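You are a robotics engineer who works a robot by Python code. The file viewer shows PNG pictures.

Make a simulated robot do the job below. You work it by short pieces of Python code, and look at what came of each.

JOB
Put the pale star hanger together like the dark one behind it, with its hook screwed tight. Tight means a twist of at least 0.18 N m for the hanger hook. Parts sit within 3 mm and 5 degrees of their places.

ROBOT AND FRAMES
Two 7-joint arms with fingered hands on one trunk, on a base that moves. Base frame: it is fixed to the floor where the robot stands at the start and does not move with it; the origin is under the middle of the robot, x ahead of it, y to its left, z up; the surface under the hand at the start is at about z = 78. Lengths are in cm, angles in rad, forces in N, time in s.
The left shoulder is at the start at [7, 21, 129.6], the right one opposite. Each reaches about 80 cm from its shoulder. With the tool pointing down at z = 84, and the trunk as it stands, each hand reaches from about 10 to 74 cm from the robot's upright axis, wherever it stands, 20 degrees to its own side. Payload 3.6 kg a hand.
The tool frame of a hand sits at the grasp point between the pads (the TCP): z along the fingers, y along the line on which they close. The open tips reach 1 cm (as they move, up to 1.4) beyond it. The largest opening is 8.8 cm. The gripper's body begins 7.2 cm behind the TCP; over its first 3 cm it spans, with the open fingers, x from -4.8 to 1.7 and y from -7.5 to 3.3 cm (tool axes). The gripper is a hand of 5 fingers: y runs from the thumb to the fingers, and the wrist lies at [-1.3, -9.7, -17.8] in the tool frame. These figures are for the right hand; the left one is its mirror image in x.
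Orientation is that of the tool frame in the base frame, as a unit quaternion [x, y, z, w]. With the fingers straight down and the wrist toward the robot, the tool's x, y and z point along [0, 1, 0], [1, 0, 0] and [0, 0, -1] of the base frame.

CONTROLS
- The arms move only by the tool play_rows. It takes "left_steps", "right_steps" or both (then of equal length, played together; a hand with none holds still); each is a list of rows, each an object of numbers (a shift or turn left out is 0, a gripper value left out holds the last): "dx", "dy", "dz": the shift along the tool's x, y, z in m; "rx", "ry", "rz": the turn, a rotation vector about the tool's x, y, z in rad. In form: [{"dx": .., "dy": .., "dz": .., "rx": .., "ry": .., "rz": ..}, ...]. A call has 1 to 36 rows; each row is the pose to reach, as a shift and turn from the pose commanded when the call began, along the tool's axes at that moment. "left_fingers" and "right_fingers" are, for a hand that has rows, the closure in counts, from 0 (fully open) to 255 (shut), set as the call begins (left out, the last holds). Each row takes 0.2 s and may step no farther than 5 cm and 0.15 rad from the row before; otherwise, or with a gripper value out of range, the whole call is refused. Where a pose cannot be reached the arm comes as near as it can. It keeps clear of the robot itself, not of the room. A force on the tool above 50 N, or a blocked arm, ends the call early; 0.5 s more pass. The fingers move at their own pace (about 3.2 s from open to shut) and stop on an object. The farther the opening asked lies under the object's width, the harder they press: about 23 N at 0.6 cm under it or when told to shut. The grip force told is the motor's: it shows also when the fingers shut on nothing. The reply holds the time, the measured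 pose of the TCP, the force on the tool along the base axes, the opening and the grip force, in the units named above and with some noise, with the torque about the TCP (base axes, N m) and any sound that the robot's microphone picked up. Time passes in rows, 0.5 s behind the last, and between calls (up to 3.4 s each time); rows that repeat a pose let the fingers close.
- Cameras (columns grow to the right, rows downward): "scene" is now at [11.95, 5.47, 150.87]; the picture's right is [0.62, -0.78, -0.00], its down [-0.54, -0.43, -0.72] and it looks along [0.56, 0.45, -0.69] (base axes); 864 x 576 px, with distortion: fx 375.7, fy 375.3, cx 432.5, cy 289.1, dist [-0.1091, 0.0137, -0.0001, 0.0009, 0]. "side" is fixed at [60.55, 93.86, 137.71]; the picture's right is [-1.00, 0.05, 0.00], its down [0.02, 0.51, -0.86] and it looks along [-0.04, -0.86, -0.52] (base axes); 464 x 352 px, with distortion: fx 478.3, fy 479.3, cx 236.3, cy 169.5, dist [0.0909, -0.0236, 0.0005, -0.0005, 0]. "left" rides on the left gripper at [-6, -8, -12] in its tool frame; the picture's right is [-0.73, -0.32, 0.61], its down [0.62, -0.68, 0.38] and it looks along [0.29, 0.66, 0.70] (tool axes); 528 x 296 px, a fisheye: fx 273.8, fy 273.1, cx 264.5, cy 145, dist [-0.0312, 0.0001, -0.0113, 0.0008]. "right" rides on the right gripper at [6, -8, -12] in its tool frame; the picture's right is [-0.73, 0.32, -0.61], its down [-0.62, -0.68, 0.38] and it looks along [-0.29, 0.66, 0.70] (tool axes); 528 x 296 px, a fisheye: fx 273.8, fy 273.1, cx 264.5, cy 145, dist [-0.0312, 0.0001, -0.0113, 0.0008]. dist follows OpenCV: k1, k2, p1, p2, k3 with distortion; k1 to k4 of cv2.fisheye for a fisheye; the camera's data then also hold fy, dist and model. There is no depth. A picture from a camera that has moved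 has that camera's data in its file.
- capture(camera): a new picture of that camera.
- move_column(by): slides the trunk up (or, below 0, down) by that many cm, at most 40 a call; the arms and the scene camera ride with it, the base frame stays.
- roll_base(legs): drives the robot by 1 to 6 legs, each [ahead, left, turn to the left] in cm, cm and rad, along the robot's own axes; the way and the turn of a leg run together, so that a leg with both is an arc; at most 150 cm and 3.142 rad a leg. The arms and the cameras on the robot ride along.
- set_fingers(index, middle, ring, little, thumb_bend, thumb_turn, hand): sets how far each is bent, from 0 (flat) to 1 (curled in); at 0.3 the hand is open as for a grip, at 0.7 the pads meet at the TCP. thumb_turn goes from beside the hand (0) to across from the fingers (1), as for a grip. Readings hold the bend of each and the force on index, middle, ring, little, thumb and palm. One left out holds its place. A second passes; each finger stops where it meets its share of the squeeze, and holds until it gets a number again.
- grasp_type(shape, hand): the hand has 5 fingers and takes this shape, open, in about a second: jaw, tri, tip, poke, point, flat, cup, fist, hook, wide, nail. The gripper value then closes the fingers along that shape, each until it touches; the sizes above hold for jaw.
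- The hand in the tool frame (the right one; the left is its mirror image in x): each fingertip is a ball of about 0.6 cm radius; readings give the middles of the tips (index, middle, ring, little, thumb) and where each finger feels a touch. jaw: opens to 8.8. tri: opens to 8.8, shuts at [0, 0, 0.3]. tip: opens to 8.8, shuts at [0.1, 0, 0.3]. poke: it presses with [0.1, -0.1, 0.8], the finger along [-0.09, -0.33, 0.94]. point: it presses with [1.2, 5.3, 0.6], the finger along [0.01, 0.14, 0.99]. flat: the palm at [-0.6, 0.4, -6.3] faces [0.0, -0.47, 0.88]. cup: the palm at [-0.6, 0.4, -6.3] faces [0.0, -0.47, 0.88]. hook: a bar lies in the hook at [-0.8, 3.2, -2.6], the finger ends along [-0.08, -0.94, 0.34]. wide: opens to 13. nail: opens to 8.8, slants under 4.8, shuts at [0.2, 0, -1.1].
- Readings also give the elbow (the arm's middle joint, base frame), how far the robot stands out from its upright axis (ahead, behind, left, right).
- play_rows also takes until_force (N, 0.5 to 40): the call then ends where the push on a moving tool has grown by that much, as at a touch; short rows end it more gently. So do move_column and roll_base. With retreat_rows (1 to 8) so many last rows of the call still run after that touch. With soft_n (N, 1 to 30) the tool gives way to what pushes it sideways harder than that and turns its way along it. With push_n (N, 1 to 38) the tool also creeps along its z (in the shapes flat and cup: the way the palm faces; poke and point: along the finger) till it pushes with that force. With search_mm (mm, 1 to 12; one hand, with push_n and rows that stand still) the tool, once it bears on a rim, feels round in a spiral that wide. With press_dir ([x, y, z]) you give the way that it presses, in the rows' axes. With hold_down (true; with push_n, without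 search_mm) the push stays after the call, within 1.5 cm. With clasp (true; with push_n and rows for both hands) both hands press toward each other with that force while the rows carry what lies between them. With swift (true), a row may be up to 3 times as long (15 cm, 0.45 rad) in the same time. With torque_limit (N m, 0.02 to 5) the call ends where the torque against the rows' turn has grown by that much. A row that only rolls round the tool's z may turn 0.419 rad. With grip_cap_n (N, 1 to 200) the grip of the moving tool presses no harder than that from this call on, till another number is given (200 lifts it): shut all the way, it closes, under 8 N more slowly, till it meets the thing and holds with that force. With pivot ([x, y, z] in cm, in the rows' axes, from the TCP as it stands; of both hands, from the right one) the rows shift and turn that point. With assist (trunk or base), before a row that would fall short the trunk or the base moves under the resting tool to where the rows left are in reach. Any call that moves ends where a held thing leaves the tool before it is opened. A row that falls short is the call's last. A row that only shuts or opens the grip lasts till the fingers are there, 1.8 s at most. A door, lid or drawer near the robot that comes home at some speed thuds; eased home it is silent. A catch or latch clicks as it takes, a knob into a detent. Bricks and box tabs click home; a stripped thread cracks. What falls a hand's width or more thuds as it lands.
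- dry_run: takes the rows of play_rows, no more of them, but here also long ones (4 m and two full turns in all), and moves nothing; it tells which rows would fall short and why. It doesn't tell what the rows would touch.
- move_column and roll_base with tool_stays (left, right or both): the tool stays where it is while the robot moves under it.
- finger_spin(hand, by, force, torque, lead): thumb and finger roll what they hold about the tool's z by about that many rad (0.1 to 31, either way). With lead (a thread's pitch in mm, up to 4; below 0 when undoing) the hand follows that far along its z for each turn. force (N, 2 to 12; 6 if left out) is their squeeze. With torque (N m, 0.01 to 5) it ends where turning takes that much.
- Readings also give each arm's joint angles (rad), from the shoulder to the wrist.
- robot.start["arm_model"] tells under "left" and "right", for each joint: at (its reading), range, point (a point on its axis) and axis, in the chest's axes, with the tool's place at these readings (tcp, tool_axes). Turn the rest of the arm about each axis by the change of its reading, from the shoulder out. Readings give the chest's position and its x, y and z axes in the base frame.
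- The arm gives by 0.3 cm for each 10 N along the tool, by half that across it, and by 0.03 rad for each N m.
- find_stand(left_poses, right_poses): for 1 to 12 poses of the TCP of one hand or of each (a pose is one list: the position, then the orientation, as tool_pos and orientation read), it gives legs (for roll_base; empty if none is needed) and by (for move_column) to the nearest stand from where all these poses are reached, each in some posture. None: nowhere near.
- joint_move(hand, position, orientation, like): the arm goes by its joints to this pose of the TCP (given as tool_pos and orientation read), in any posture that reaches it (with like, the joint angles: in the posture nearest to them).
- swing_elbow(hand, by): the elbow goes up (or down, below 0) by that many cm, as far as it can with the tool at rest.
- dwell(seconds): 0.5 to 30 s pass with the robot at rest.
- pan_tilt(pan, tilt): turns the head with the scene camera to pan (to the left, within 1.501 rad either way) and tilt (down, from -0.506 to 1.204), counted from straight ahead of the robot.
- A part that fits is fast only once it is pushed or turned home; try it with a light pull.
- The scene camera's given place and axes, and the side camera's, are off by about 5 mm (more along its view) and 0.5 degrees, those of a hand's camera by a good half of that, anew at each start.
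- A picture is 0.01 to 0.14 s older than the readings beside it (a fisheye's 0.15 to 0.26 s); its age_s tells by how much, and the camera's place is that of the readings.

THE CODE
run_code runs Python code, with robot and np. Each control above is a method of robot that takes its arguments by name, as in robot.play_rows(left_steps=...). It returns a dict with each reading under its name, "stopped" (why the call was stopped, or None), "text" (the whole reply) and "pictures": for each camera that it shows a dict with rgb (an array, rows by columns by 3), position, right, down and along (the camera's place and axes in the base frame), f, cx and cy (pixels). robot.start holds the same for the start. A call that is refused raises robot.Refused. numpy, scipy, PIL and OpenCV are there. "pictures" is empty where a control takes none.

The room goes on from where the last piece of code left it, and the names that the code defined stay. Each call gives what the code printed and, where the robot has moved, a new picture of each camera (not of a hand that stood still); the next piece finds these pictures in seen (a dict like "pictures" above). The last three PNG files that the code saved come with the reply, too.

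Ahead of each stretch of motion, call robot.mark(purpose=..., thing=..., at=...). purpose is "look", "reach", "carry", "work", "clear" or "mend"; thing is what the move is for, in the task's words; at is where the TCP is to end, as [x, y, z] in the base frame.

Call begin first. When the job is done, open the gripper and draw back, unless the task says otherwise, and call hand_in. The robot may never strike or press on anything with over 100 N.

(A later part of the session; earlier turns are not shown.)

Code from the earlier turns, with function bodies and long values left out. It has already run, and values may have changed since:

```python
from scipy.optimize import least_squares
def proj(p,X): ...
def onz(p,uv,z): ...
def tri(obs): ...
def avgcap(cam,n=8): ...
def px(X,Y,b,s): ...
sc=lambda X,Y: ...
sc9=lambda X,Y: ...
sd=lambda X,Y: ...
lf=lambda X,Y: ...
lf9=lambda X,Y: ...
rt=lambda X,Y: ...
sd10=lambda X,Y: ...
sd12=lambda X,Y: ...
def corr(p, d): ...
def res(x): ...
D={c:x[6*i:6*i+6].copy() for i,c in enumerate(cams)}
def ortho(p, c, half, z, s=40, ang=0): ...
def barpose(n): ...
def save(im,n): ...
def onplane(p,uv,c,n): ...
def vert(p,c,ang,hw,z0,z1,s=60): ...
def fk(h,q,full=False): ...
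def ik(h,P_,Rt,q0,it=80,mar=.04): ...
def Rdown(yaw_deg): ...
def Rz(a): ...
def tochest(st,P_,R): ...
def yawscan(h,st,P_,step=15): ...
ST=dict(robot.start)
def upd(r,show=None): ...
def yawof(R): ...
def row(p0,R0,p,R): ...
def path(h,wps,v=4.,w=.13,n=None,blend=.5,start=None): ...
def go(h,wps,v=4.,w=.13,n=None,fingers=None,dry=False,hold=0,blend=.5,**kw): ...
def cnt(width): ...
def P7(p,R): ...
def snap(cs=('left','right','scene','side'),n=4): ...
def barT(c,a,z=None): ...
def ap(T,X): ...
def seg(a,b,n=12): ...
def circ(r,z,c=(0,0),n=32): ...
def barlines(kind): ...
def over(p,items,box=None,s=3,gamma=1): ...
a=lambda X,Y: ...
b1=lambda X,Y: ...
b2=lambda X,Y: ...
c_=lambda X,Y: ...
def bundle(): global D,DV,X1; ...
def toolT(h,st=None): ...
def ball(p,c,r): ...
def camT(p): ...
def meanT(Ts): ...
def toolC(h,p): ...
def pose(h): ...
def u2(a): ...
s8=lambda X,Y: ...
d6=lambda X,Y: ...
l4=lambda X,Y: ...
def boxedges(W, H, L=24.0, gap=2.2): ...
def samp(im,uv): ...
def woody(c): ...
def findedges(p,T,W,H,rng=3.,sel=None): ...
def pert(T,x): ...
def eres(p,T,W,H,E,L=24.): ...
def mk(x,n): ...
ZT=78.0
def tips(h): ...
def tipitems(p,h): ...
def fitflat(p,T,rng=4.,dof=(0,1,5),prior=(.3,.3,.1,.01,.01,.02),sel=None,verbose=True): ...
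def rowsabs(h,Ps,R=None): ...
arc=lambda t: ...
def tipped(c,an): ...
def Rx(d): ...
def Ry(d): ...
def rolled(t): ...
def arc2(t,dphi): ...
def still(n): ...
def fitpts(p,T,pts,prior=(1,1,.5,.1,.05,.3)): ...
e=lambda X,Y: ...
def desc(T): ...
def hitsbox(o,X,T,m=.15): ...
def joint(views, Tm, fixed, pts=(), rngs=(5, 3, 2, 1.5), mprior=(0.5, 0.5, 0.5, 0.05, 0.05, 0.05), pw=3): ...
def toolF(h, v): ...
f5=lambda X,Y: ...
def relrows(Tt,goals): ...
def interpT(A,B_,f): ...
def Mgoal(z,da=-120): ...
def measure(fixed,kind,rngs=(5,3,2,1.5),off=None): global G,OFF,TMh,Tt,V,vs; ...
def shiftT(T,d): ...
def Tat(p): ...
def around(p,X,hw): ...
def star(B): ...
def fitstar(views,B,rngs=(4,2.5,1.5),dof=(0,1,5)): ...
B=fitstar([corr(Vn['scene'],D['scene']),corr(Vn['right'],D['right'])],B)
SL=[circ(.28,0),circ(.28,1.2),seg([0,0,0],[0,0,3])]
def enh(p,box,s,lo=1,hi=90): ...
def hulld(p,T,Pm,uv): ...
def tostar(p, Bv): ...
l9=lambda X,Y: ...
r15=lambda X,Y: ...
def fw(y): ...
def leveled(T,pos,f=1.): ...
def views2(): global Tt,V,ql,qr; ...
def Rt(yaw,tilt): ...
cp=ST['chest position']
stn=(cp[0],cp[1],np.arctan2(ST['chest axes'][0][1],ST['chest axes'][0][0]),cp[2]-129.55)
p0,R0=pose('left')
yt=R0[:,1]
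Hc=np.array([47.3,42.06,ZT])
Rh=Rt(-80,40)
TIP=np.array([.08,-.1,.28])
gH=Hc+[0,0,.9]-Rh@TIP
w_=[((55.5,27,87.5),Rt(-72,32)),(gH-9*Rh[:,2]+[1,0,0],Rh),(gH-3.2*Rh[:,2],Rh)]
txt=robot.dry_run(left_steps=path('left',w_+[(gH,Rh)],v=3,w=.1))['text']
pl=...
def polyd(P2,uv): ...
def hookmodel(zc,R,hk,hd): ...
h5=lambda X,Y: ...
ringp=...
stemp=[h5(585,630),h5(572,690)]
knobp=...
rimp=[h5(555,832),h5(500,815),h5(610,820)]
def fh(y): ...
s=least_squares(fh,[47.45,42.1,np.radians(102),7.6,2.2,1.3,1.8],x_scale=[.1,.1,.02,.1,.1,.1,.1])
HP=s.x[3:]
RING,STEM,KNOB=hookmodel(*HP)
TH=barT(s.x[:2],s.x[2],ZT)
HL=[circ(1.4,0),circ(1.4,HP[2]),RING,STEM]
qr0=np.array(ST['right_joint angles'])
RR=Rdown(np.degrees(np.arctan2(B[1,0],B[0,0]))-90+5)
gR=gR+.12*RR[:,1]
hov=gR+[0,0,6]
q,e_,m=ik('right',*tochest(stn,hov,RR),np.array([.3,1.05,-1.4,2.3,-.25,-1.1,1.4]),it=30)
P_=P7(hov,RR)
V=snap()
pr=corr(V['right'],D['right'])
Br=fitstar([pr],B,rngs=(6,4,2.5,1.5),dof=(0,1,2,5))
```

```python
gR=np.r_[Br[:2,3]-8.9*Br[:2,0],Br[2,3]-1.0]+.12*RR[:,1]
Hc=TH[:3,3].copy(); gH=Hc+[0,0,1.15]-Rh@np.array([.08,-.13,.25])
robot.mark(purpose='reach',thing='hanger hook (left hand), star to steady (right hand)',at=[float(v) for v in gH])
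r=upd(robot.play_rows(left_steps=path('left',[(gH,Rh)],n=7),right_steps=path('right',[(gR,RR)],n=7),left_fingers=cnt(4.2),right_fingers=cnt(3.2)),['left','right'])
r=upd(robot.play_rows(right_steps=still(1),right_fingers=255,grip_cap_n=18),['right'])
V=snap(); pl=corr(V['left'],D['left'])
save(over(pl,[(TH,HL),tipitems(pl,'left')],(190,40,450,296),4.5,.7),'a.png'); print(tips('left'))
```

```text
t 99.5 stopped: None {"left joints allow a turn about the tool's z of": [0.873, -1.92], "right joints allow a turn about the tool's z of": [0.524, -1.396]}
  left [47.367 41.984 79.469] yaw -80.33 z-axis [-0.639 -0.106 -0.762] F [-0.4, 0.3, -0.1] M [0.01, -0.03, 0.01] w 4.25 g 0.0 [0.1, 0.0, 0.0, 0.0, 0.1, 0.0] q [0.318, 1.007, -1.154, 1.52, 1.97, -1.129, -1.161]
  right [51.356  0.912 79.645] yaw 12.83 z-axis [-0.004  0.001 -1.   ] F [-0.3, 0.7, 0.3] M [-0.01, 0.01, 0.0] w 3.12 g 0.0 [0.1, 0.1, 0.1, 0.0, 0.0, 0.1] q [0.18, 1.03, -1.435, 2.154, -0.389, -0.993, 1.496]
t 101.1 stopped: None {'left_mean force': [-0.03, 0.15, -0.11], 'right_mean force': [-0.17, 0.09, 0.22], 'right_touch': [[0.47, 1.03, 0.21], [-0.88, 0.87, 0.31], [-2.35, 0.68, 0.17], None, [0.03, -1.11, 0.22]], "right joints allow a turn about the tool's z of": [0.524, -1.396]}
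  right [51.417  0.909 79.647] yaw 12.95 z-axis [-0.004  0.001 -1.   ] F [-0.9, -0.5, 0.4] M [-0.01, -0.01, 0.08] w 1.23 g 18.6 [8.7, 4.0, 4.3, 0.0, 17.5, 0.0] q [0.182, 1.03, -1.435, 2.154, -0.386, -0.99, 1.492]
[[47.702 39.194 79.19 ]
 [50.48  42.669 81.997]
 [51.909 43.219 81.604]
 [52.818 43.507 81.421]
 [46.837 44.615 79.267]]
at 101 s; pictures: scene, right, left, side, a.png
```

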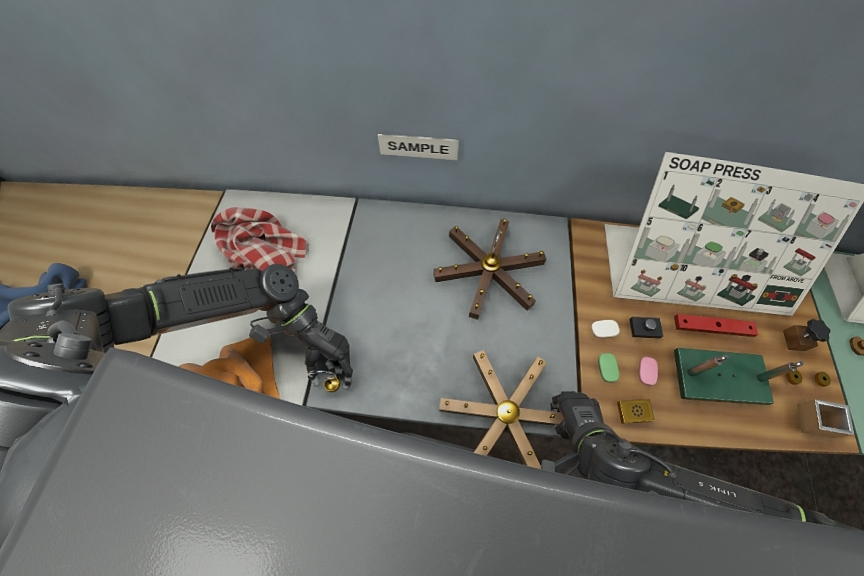

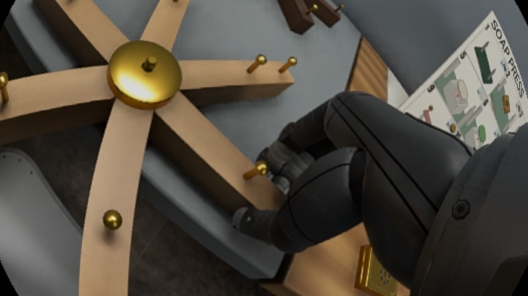

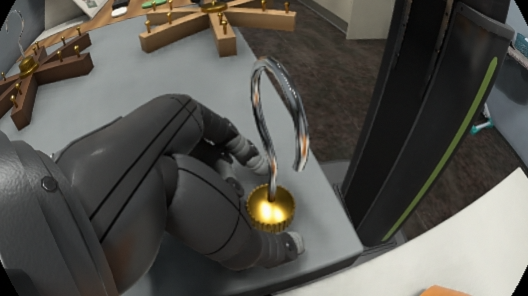

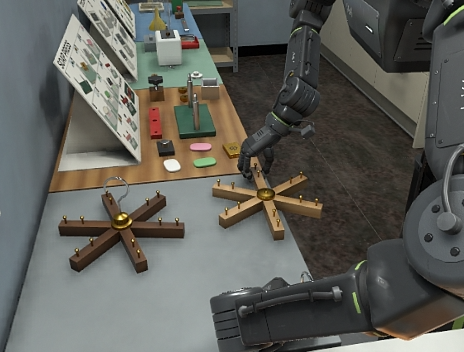

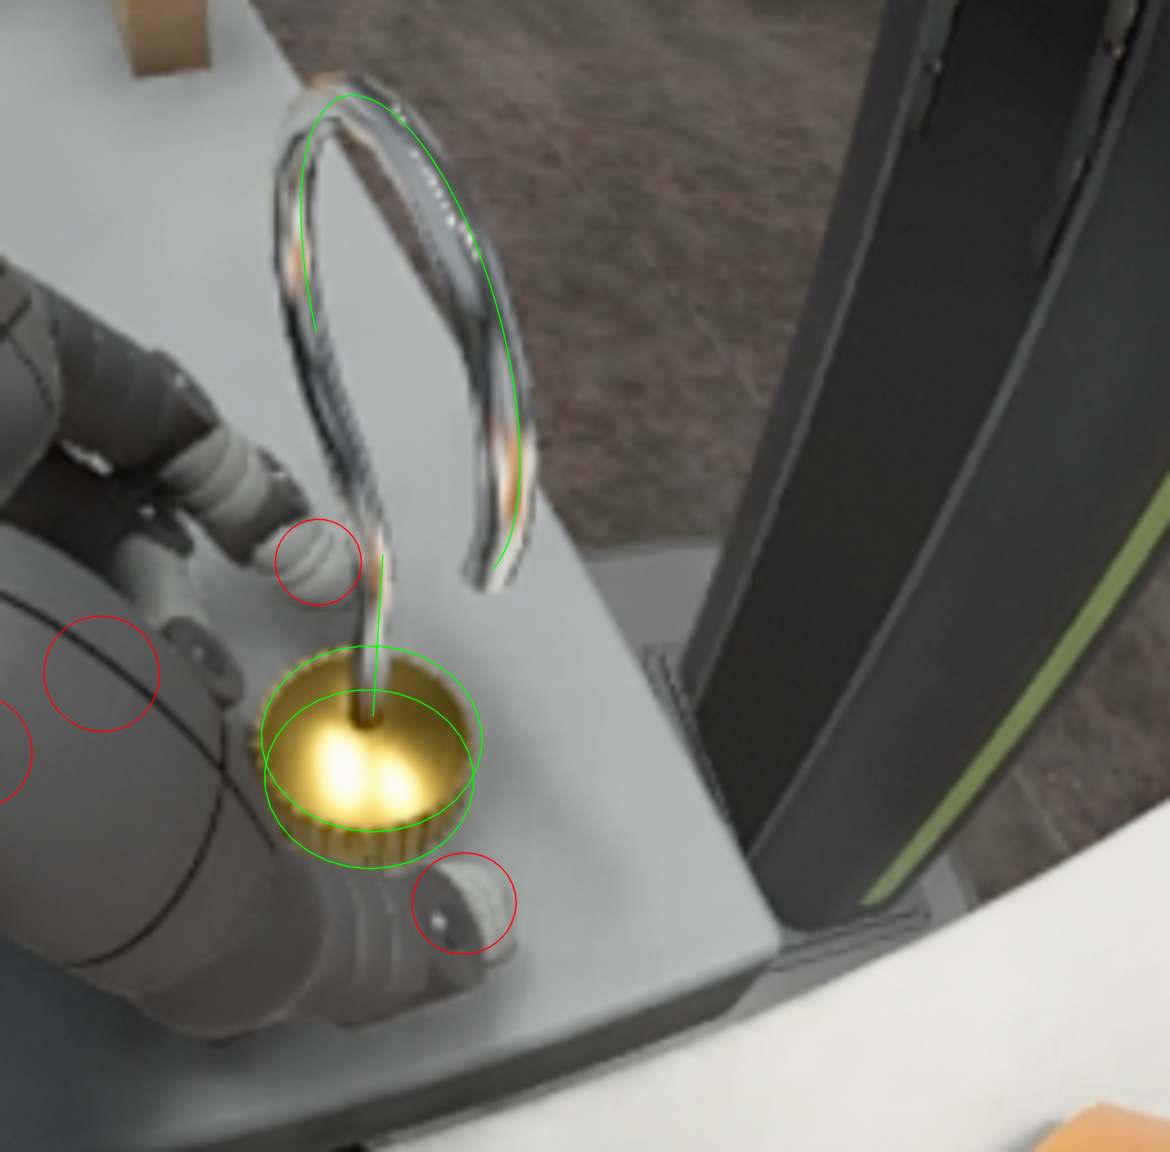

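```python
p0,R0=pose('left'); d=np.array([.22,.12,0])
r=upd(robot.play_rows(left_steps=rowsabs('left',[p0+.7*d-[0,0,.15],p0+d-[0,0,.3],p0+d-[0,0,.4],p0+d-[0,0,.48]]),until_force=2.5),['left']); print(tips('left')[[0,4]])
V=snap(('left',)); pl=corr(V['left'],D['left'])
save(over(pl,[(TH,HL),tipitems(pl,'left')],(190,40,450,296),4.5,.7),'a.png')
```

```text
t 102.1 stopped: None {'right_touch': [[0.44, 0.94, 0.32], [-0.97, 0.77, 0.31], [-2.18, 0.74, 0.06], None, [-0.05, -1.14, 0.2]], "left joints allow a turn about the tool's z of": [0.873, -1.92]}
  left [47.523 41.878 79.022] yaw -80.37 z-axis [-0.639 -0.106 -0.762] F [-0.4, -0.2, -0.5] M [0.0, 0.0, -0.01] w 4.25 g 0.0 [0.0, 0.0, 0.0, 0.1, 0.0, 0.0] q [0.321, 0.991, -1.154, 1.497, 1.969, -1.136, -1.168]
[[47.825 39.212 78.824]
 [46.966 44.635 78.897]]
at 102 s; pictures: scene, left, side, a.png
```

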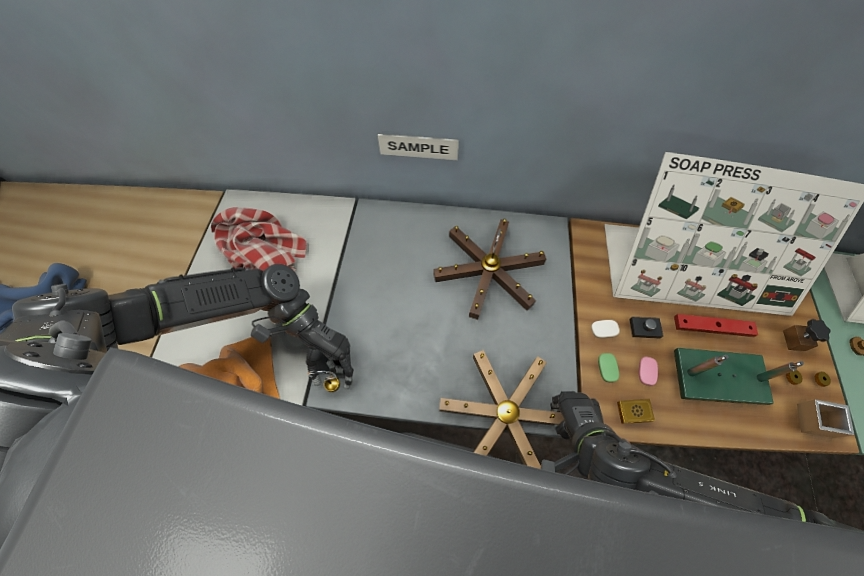

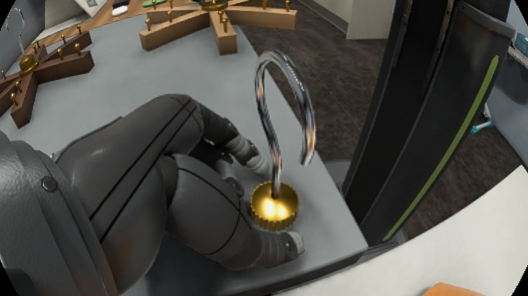

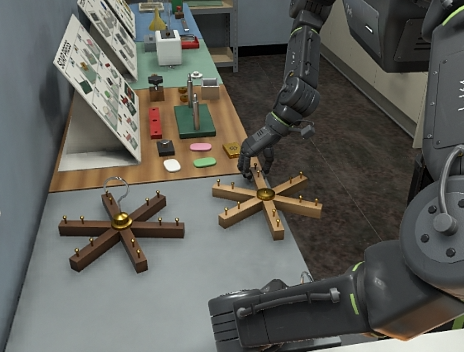

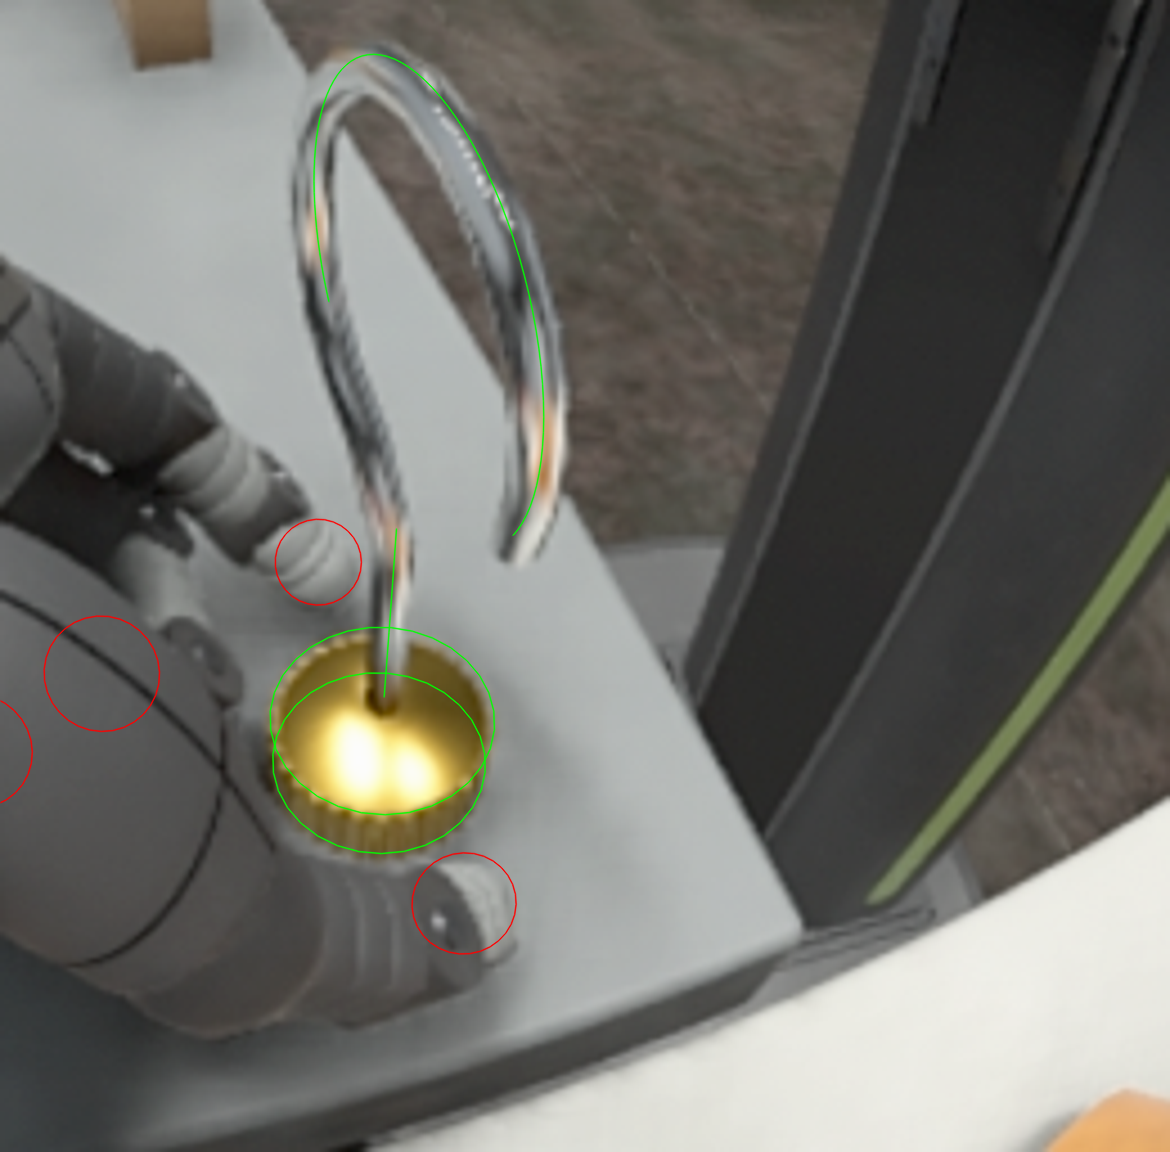

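```python
p0,R0=pose('left')
r=upd(robot.play_rows(left_steps=rowsabs('left',[p0+[0.02,.08,-.13]]*2),left_fingers=255,grip_cap_n=7.5),['left']); print(tips('left')[[0,4]],ST['left_fingertips'])
V=snap(); pl=corr(V['left'],D['left']); VH=V
save(over(pl,[(TH,HL),tipitems(pl,'left')],(190,40,450,296),4.5,.7),'a.png')
B=fitstar([corr(V['scene'],D['scene']),corr(V['side'],D['side'])],B); Br=fitstar([corr(V['right'],D['right'])],shiftT(B,[0,-.2,.15]),rngs=(8,5,3,1.5),dof=(0,1,2,5))
```

```text
t 103.2 stopped: None {'left_touch': [[0.39, 1.8, 0.92], None, None, None, [0.0, -1.66, 0.6]], 'right_touch': [[0.48, 0.95, 0.28], [-1.0, 0.77, 0.48], [-2.28, 0.65, 0.04], None, [0.03, -1.12, 0.17]], "left joints allow a turn about the tool's z of": [0.873, -1.92]}
  left [47.615 41.851 79.107] yaw -80.29 z-axis [-0.637 -0.108 -0.763] F [-0.2, -0.8, 4.7] M [-0.1, 0.01, -0.03] w 2.2 g 3.6 [4.9, 0.0, 0.0, 0.0, 1.7, 0.0] q [0.319, 0.991, -1.152, 1.492, 1.97, -1.138, -1.173]
[[47.65  40.032 78.797]
 [47.13  43.798 78.95 ]] [[-0.01, 1.8, 0.41], [0.74, -0.29, -4.04], [2.14, -0.59, -4.71], [2.98, -0.72, -5.18], [-0.01, -2.0, 0.22]]
star pos [50.233  9.77  80.39 ] yaw 97.00 up [0. 0. 1.] 577 med 0.17
star pos [50.277  9.771 80.605] yaw 97.29 up [0. 0. 1.] 146 med 0.24
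at 103 s; pictures: scene, left, side, a.png
```

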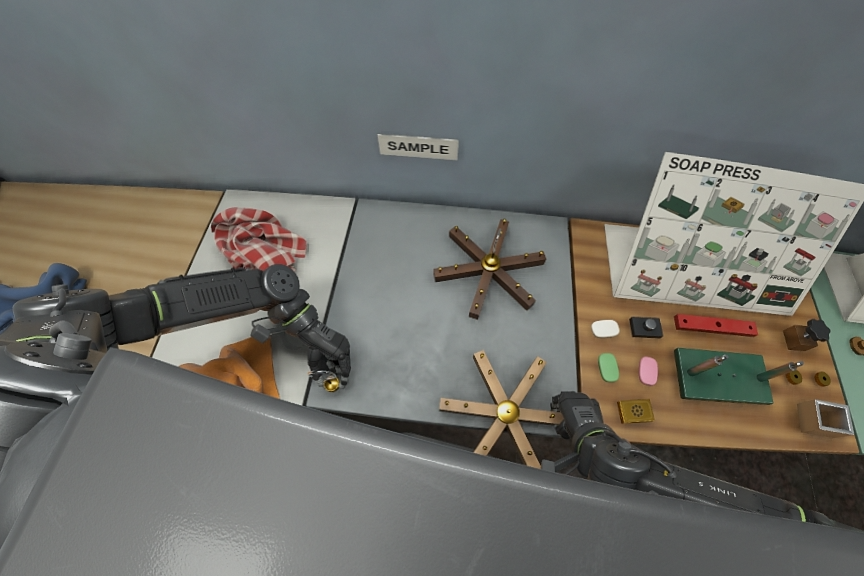

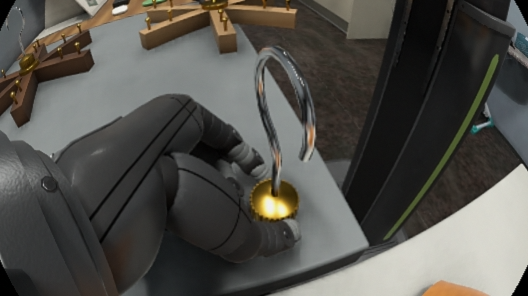

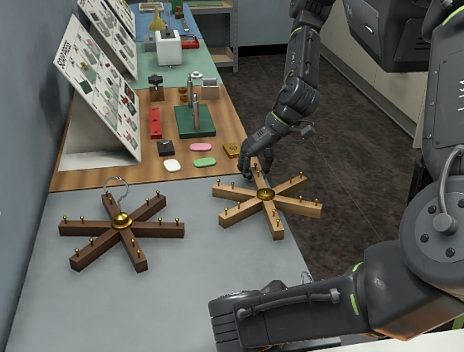

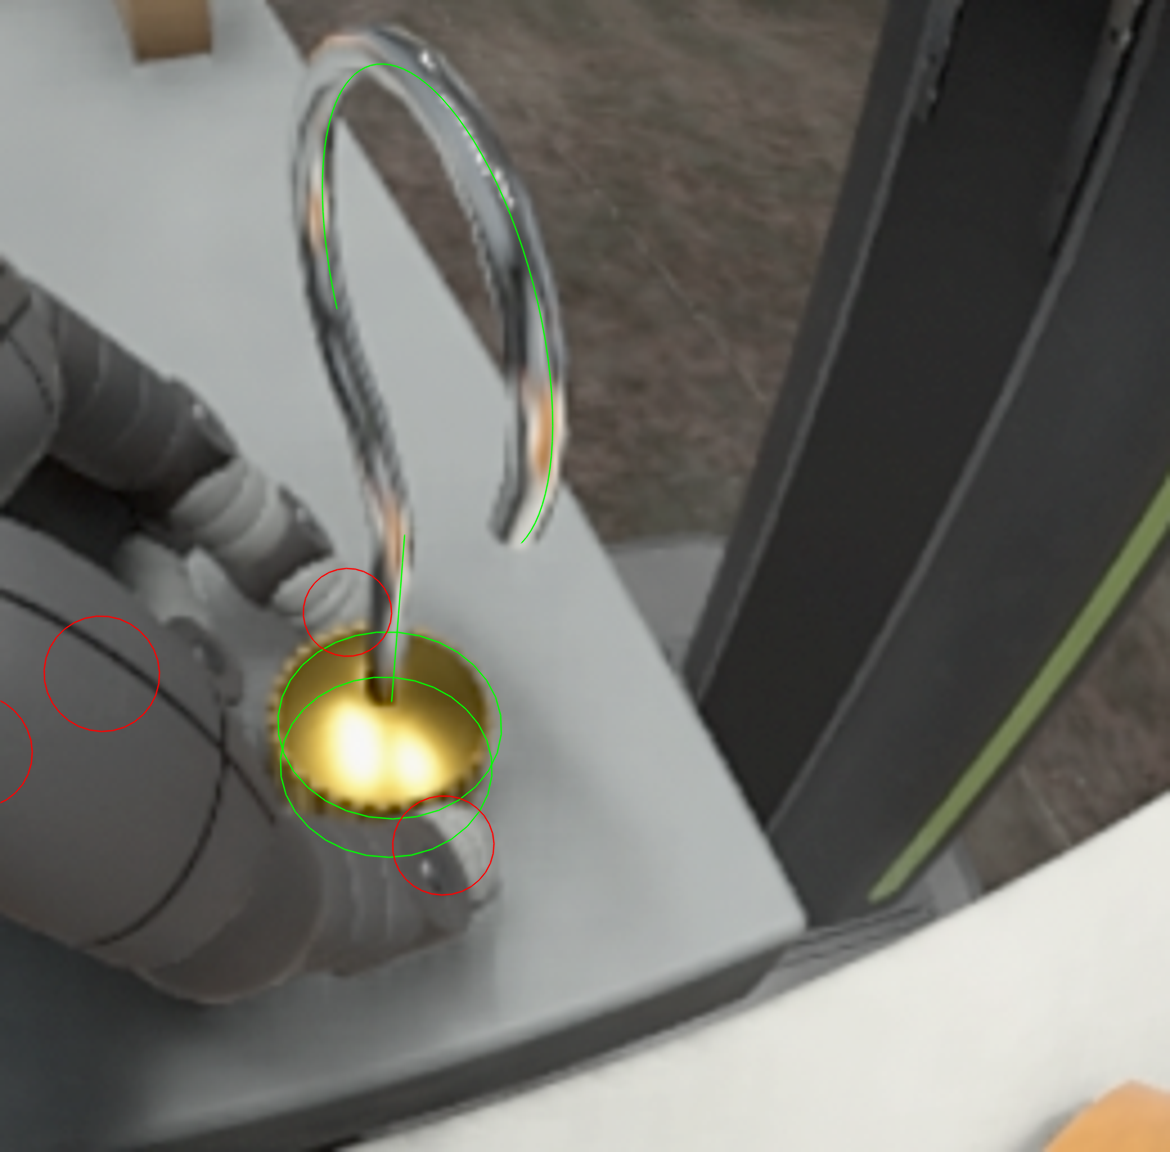

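```python
p0,R0=pose('left')
r=upd(robot.play_rows(left_steps=rowsabs('left',[p0+[0,0,.1]]*3),left_fingers=255,grip_cap_n=8),['left']); print(tips('left')[[0,4]],ST['left_fingertips'])
V=snap(('left',)); pl=corr(V['left'],D['left']); VH=V
save(over(pl,[(TH,HL),tipitems(pl,'left')],(190,40,450,296),4.5,.7),'a.png')
```

```text
t 104.5 stopped: None {'left_mean force': [0.03, 0.14, 1.89], 'left_touch': [[0.23, 1.4, 0.48], None, None, None, [-0.09, -1.58, 0.33]], 'right_mean force': [-0.19, 0.04, -0.02], 'right_touch': [[0.49, 0.98, 0.31], [-0.8, 0.81, 0.34], [-2.38, 0.62, 0.04], None, [-0.18, -1.07, 0.24]], "left joints allow a turn about the tool's z of": [0.873, -1.92]}
  left [47.604 41.893 79.073] yaw -80.31 z-axis [-0.637 -0.106 -0.763] F [-0.3, -0.2, 2.4] M [-0.01, 0.01, 0.03] w 2.27 g 4.7 [5.8, 0.0, 0.0, 0.1, 4.0, 0.1] q [0.319, 0.991, -1.152, 1.494, 1.969, -1.136, -1.171]
[[47.678 40.294 78.789]
 [46.985 43.888 78.88 ]] [[0.03, 1.59, 0.34], [0.68, -0.19, -4.72], [2.08, -0.45, -5.29], [3.05, -0.61, -5.78], [-0.08, -2.07, 0.33]]
at 104 s; pictures: scene, side, a.png
```

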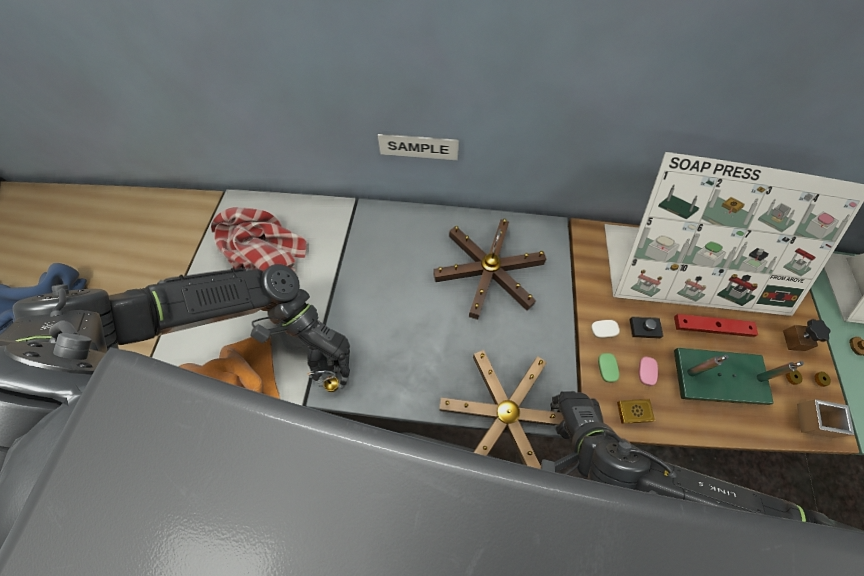

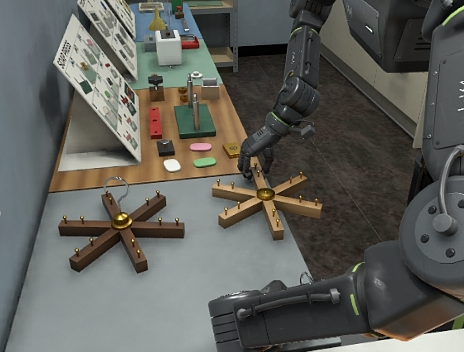

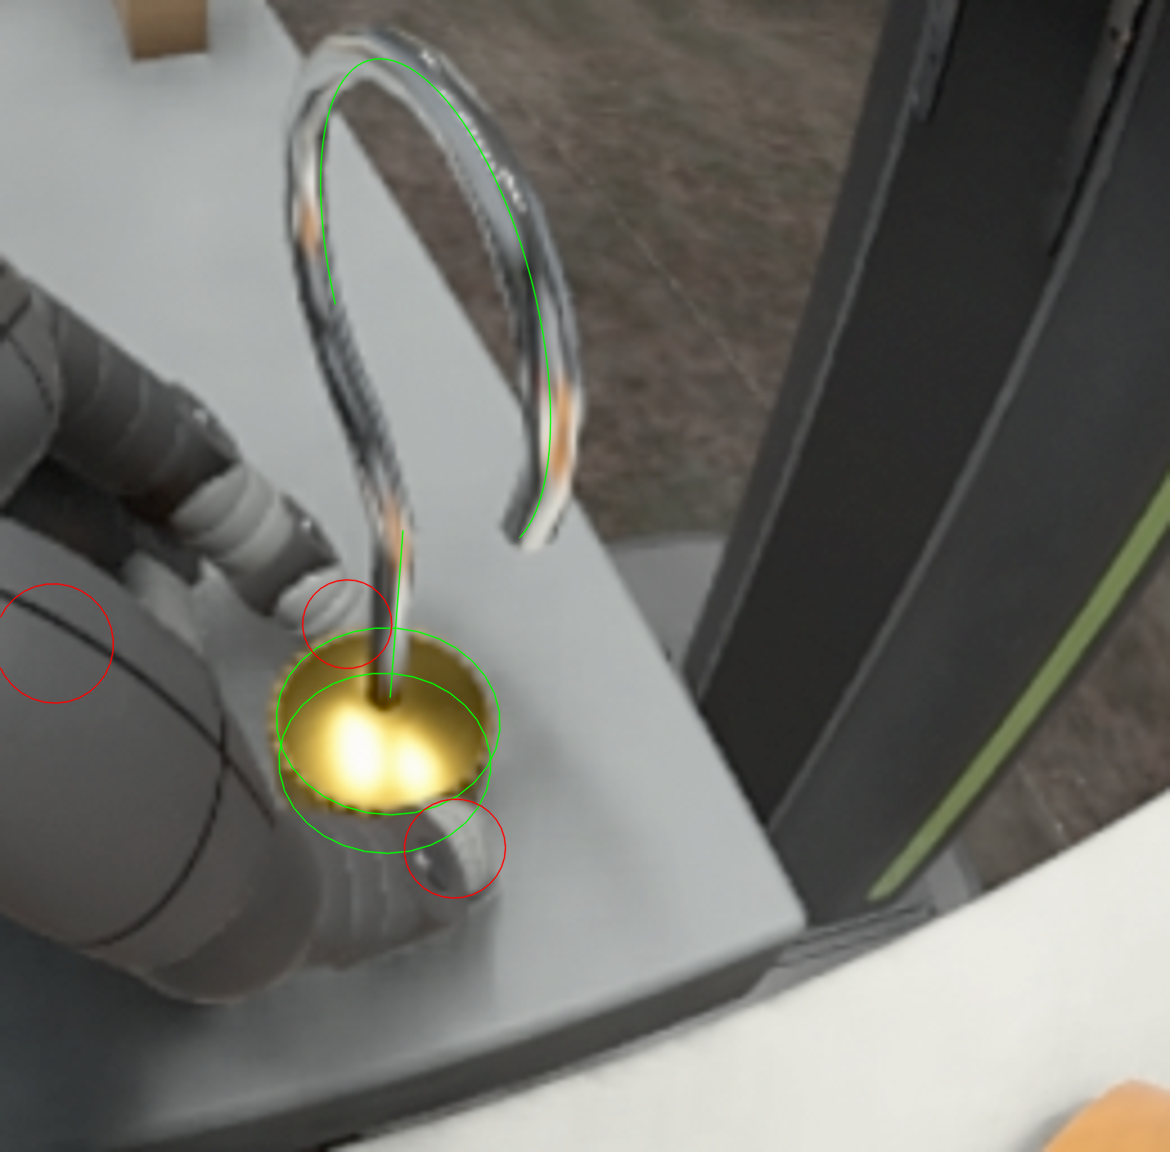

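```python
robot.mark(purpose='carry',thing='hanger hook',at=[float(B[0,3]),float(B[1,3]),82.7])
p0,R0=pose('left')
r=upd(robot.play_rows(left_steps=rowsabs('left',[p0+[0,0,z] for z in (.1,.25,.45,.6)])),['left']); print(ST['left_fingertips'])
V=snap(('left','scene')); pl=corr(V['left'],D['left']); GH=np.linalg.inv(toolC('left',VH['left']))@TH
save(over(pl,[(toolC('left',V['left'])@GH,HL),tipitems(pl,'left')],(190,40,450,296),4.5,.7),'a.png')
```

```text
t 105.7 stopped: None {'left_touch': [[0.1, 1.24, 0.31], None, None, None, [-0.11, -1.4, 0.27]], 'right_touch': [[0.45, 1.0, 0.35], [-0.77, 0.83, 0.29], [-2.39, 0.62, 0.15], None, [-0.12, -1.08, 0.2]], "left joints allow a turn about the tool's z of": [1.047, -1.92]}
  left [47.547 42.078 79.478] yaw -80.30 z-axis [-0.638 -0.106 -0.763] F [0.7, 0.0, -1.2] M [0.01, 0.0, 0.01] w 2.17 g 3.4 [3.3, 0.0, 0.1, 0.0, 3.3, 0.0] q [0.321, 1.004, -1.15, 1.511, 1.969, -1.136, -1.162]
[[0.0, 1.72, 0.35], [0.69, -0.19, -4.6], [2.11, -0.39, -5.32], [3.15, -0.65, -5.69], [0.08, -1.87, 0.17]]
at 106 s; pictures: scene, left, side, a.png
```

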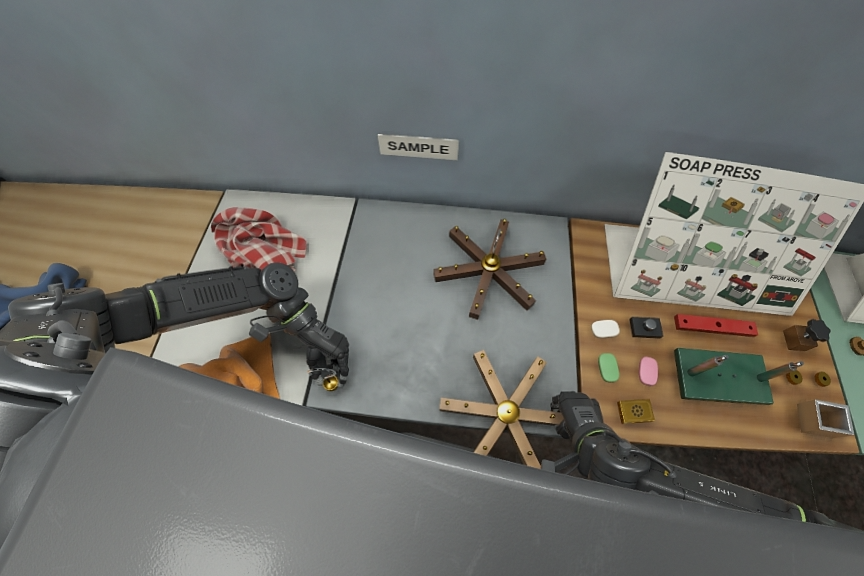

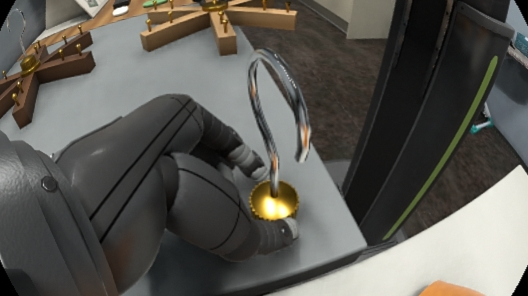

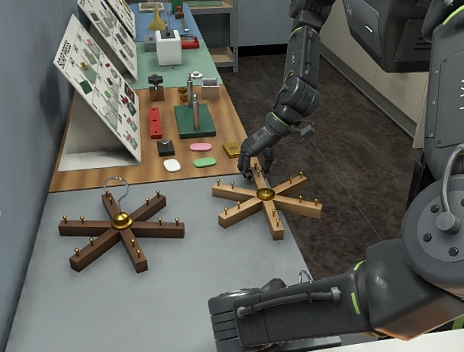

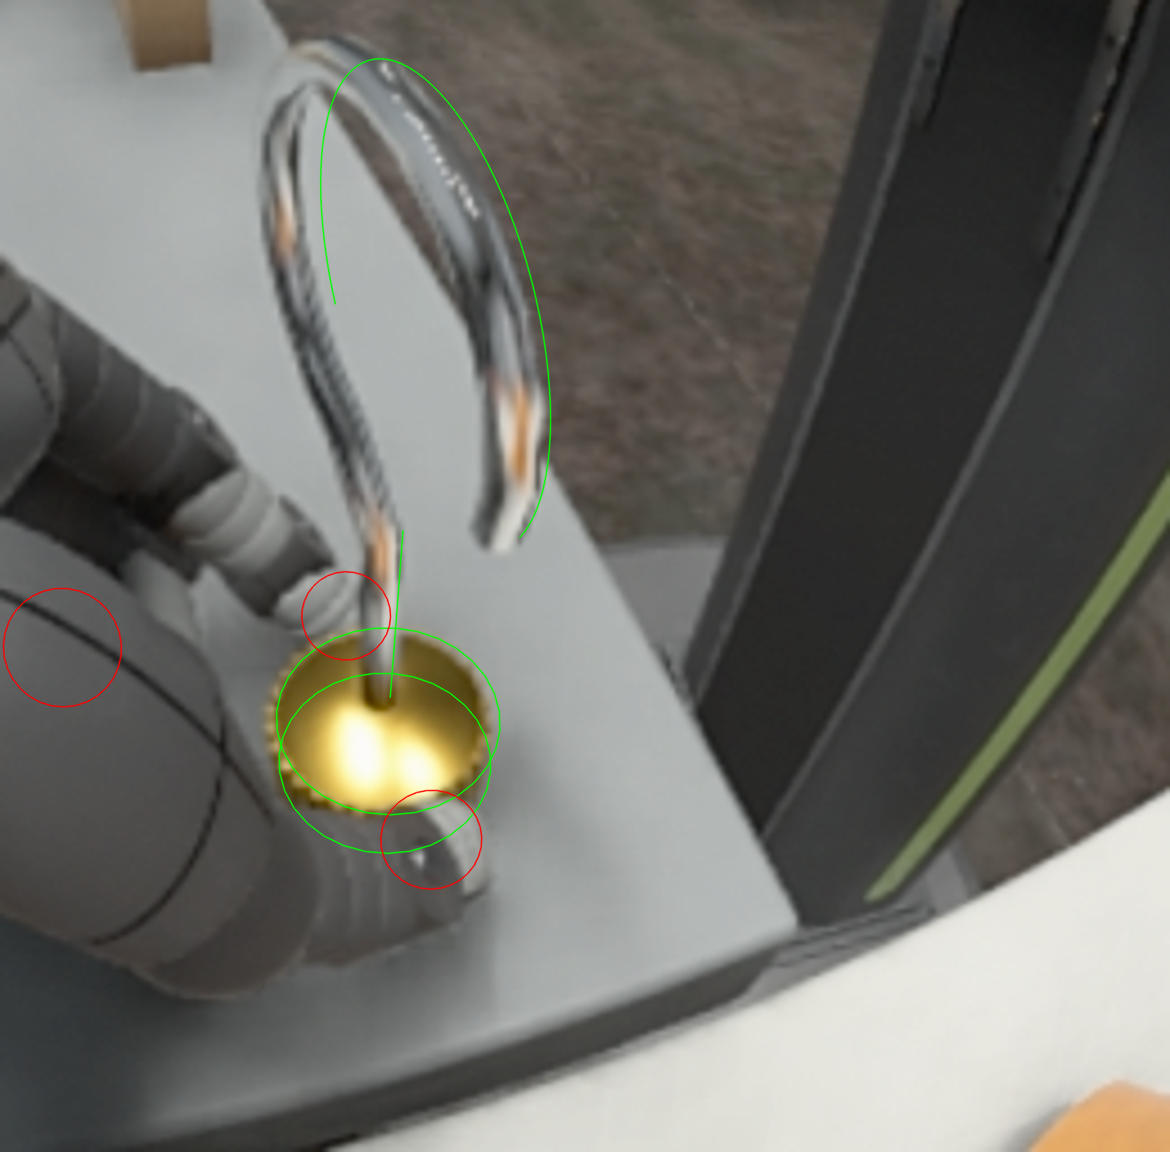

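```python
r=upd(robot.play_rows(left_steps=still(2),left_fingers=255,grip_cap_n=13),['left']); print(ST['left_fingertips'])
V=snap(('left','scene')); pl=corr(V['left'],D['left'])
save(over(pl,[(toolC('left',V['left'])@GH,HL),tipitems(pl,'left')],(190,40,450,296),4.5,.7),'a.png')
```

```text
t 106.5 stopped: None {'left_mean force': [-0.08, -0.01, -0.78], 'left_touch': [[-0.07, 1.34, 0.31], None, None, None, [-0.13, -1.36, 0.29]], 'right_mean force': [-0.53, -0.23, 0.14], 'right_touch': [[0.47, 0.96, 0.32], [-0.85, 0.81, 0.31], [-2.32, 0.55, 0.09], None, [-0.08, -1.13, 0.23]], "left joints allow a turn about the tool's z of": [1.047, -1.92]}
  left [47.53  42.059 79.494] yaw -80.31 z-axis [-0.638 -0.107 -0.763] F [-0.2, 0.4, -1.6] M [0.0, 0.01, 0.01] w 2.22 g 5.8 [5.5, 0.0, 0.1, 0.1, 5.5, 0.1] q [0.321, 1.004, -1.15, 1.511, 1.97, -1.136, -1.162]
[[-0.04, 1.69, 0.33], [0.71, -0.15, -4.86], [2.13, -0.42, -5.41], [3.14, -0.53, -5.87], [0.06, -1.89, 0.3]]
at 107 s; pictures: scene, side, a.png
```

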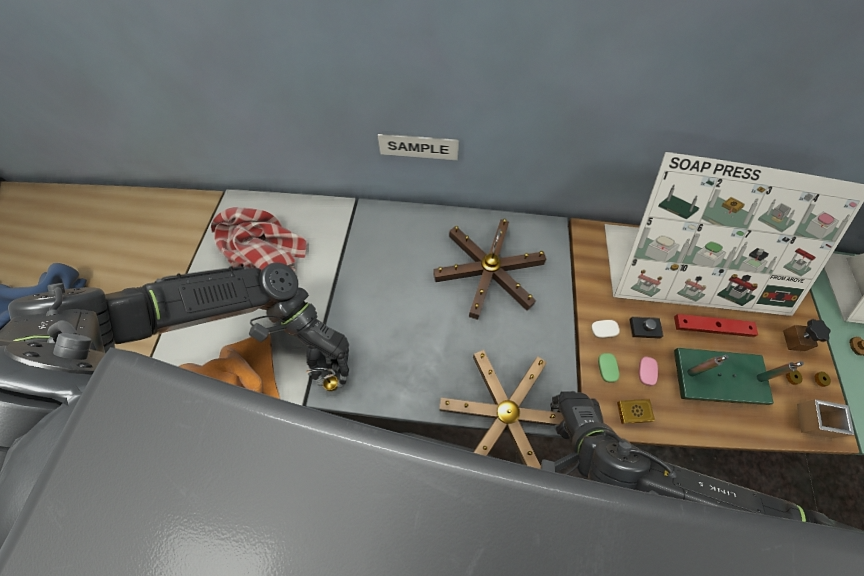

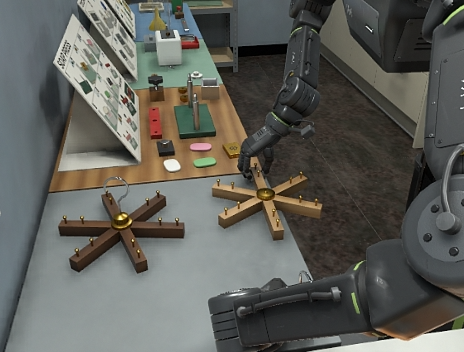

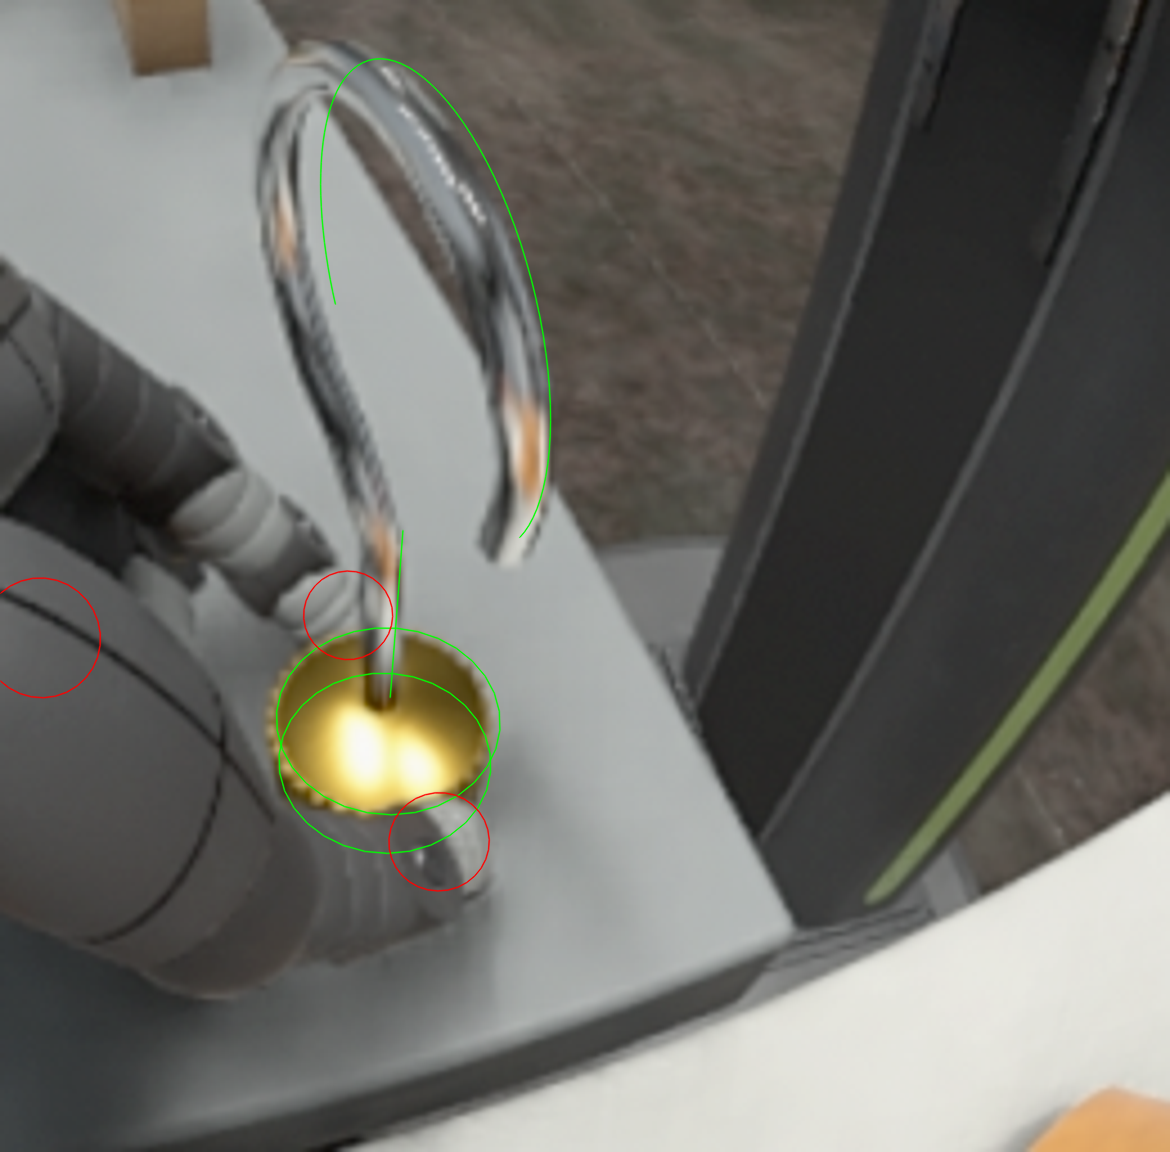

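```python
Rs=Rt(10,38); pg=np.r_[B[:2,3],82.7]-Rs@GH[:3,3]; p0,R0=pose('left'); print(GH[:3,3],pg)
w_=[(p0+[0.5,-.5,5.3],Rt(-76,39)),(pg+[0,1.5,1.6],Rt(6,38)),(pg,Rs)]
txt=robot.dry_run(left_steps=path('left',w_,v=2,w=.1,blend=.6))['text']; print(txt)
if 'every row' in txt:
    r=go('left',w_,v=2,w=.1,blend=.6,fingers=255,grip_cap_n=20); print(ST['left_fingertips'])
    V=snap(); pl=corr(V['left'],D['left']); pr=corr(V['right'],D['right']); THh=toolC('left',V['left'])@GH
    save(over(pl,[(THh,HL),(B,SL)]+[(T,barlines('T')) for T in star(B)],(160,0,528,296),3.5,.7),'a.png')
    save(over(pr,[(THh,HL),(Br,SL)]+[(T,barlines('T')) for T in star(Br)],(0,0,320,240),4,.7),'b.png')
```

```text
[ 0.589 -0.139  0.909] [50.354  9.888 83.778]
every row is in reach
left fingertips at the last pose, as now bent (base frame): [[52.3, 10.0, 83.6], [49.8, 13.4, 87.2], [49.3, 14.7, 86.7], [49.0, 15.8, 86.5], [48.8, 9.4, 83.5]]
t 113.2 stopped: None {'left_touch': [[-0.03, 1.32, 0.3], None, None, None, [-0.16, -1.37, 0.3]], 'right_touch': [[0.54, 1.02, 0.31], [-0.94, 0.78, 0.31], [-2.18, 0.71, -0.01], None, [-0.09, -1.03, 0.18]], "left joints allow a turn about the tool's z of": [5.585, 0.0]}
  left [50.572  9.702 83.79 ] yaw 10.13 z-axis [ 0.113 -0.602 -0.791] F [-0.1, 0.6, -0.1] M [-0.03, -0.02, -0.01] w 1.79 g 20.4 [19.5, 0.0, 0.0, 0.0, 19.9, 0.0] q [-0.607, 0.016, -0.695, 1.948, -0.569, -0.576, 1.166]
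[[0.02, 1.43, 0.29], [0.71, -0.15, -4.86], [2.2, -0.41, -5.53], [3.14, -0.53, -5.87], [-0.11, -1.9, 0.2]]
at 113 s; pictures: scene, left, side, a.png, b.png
```

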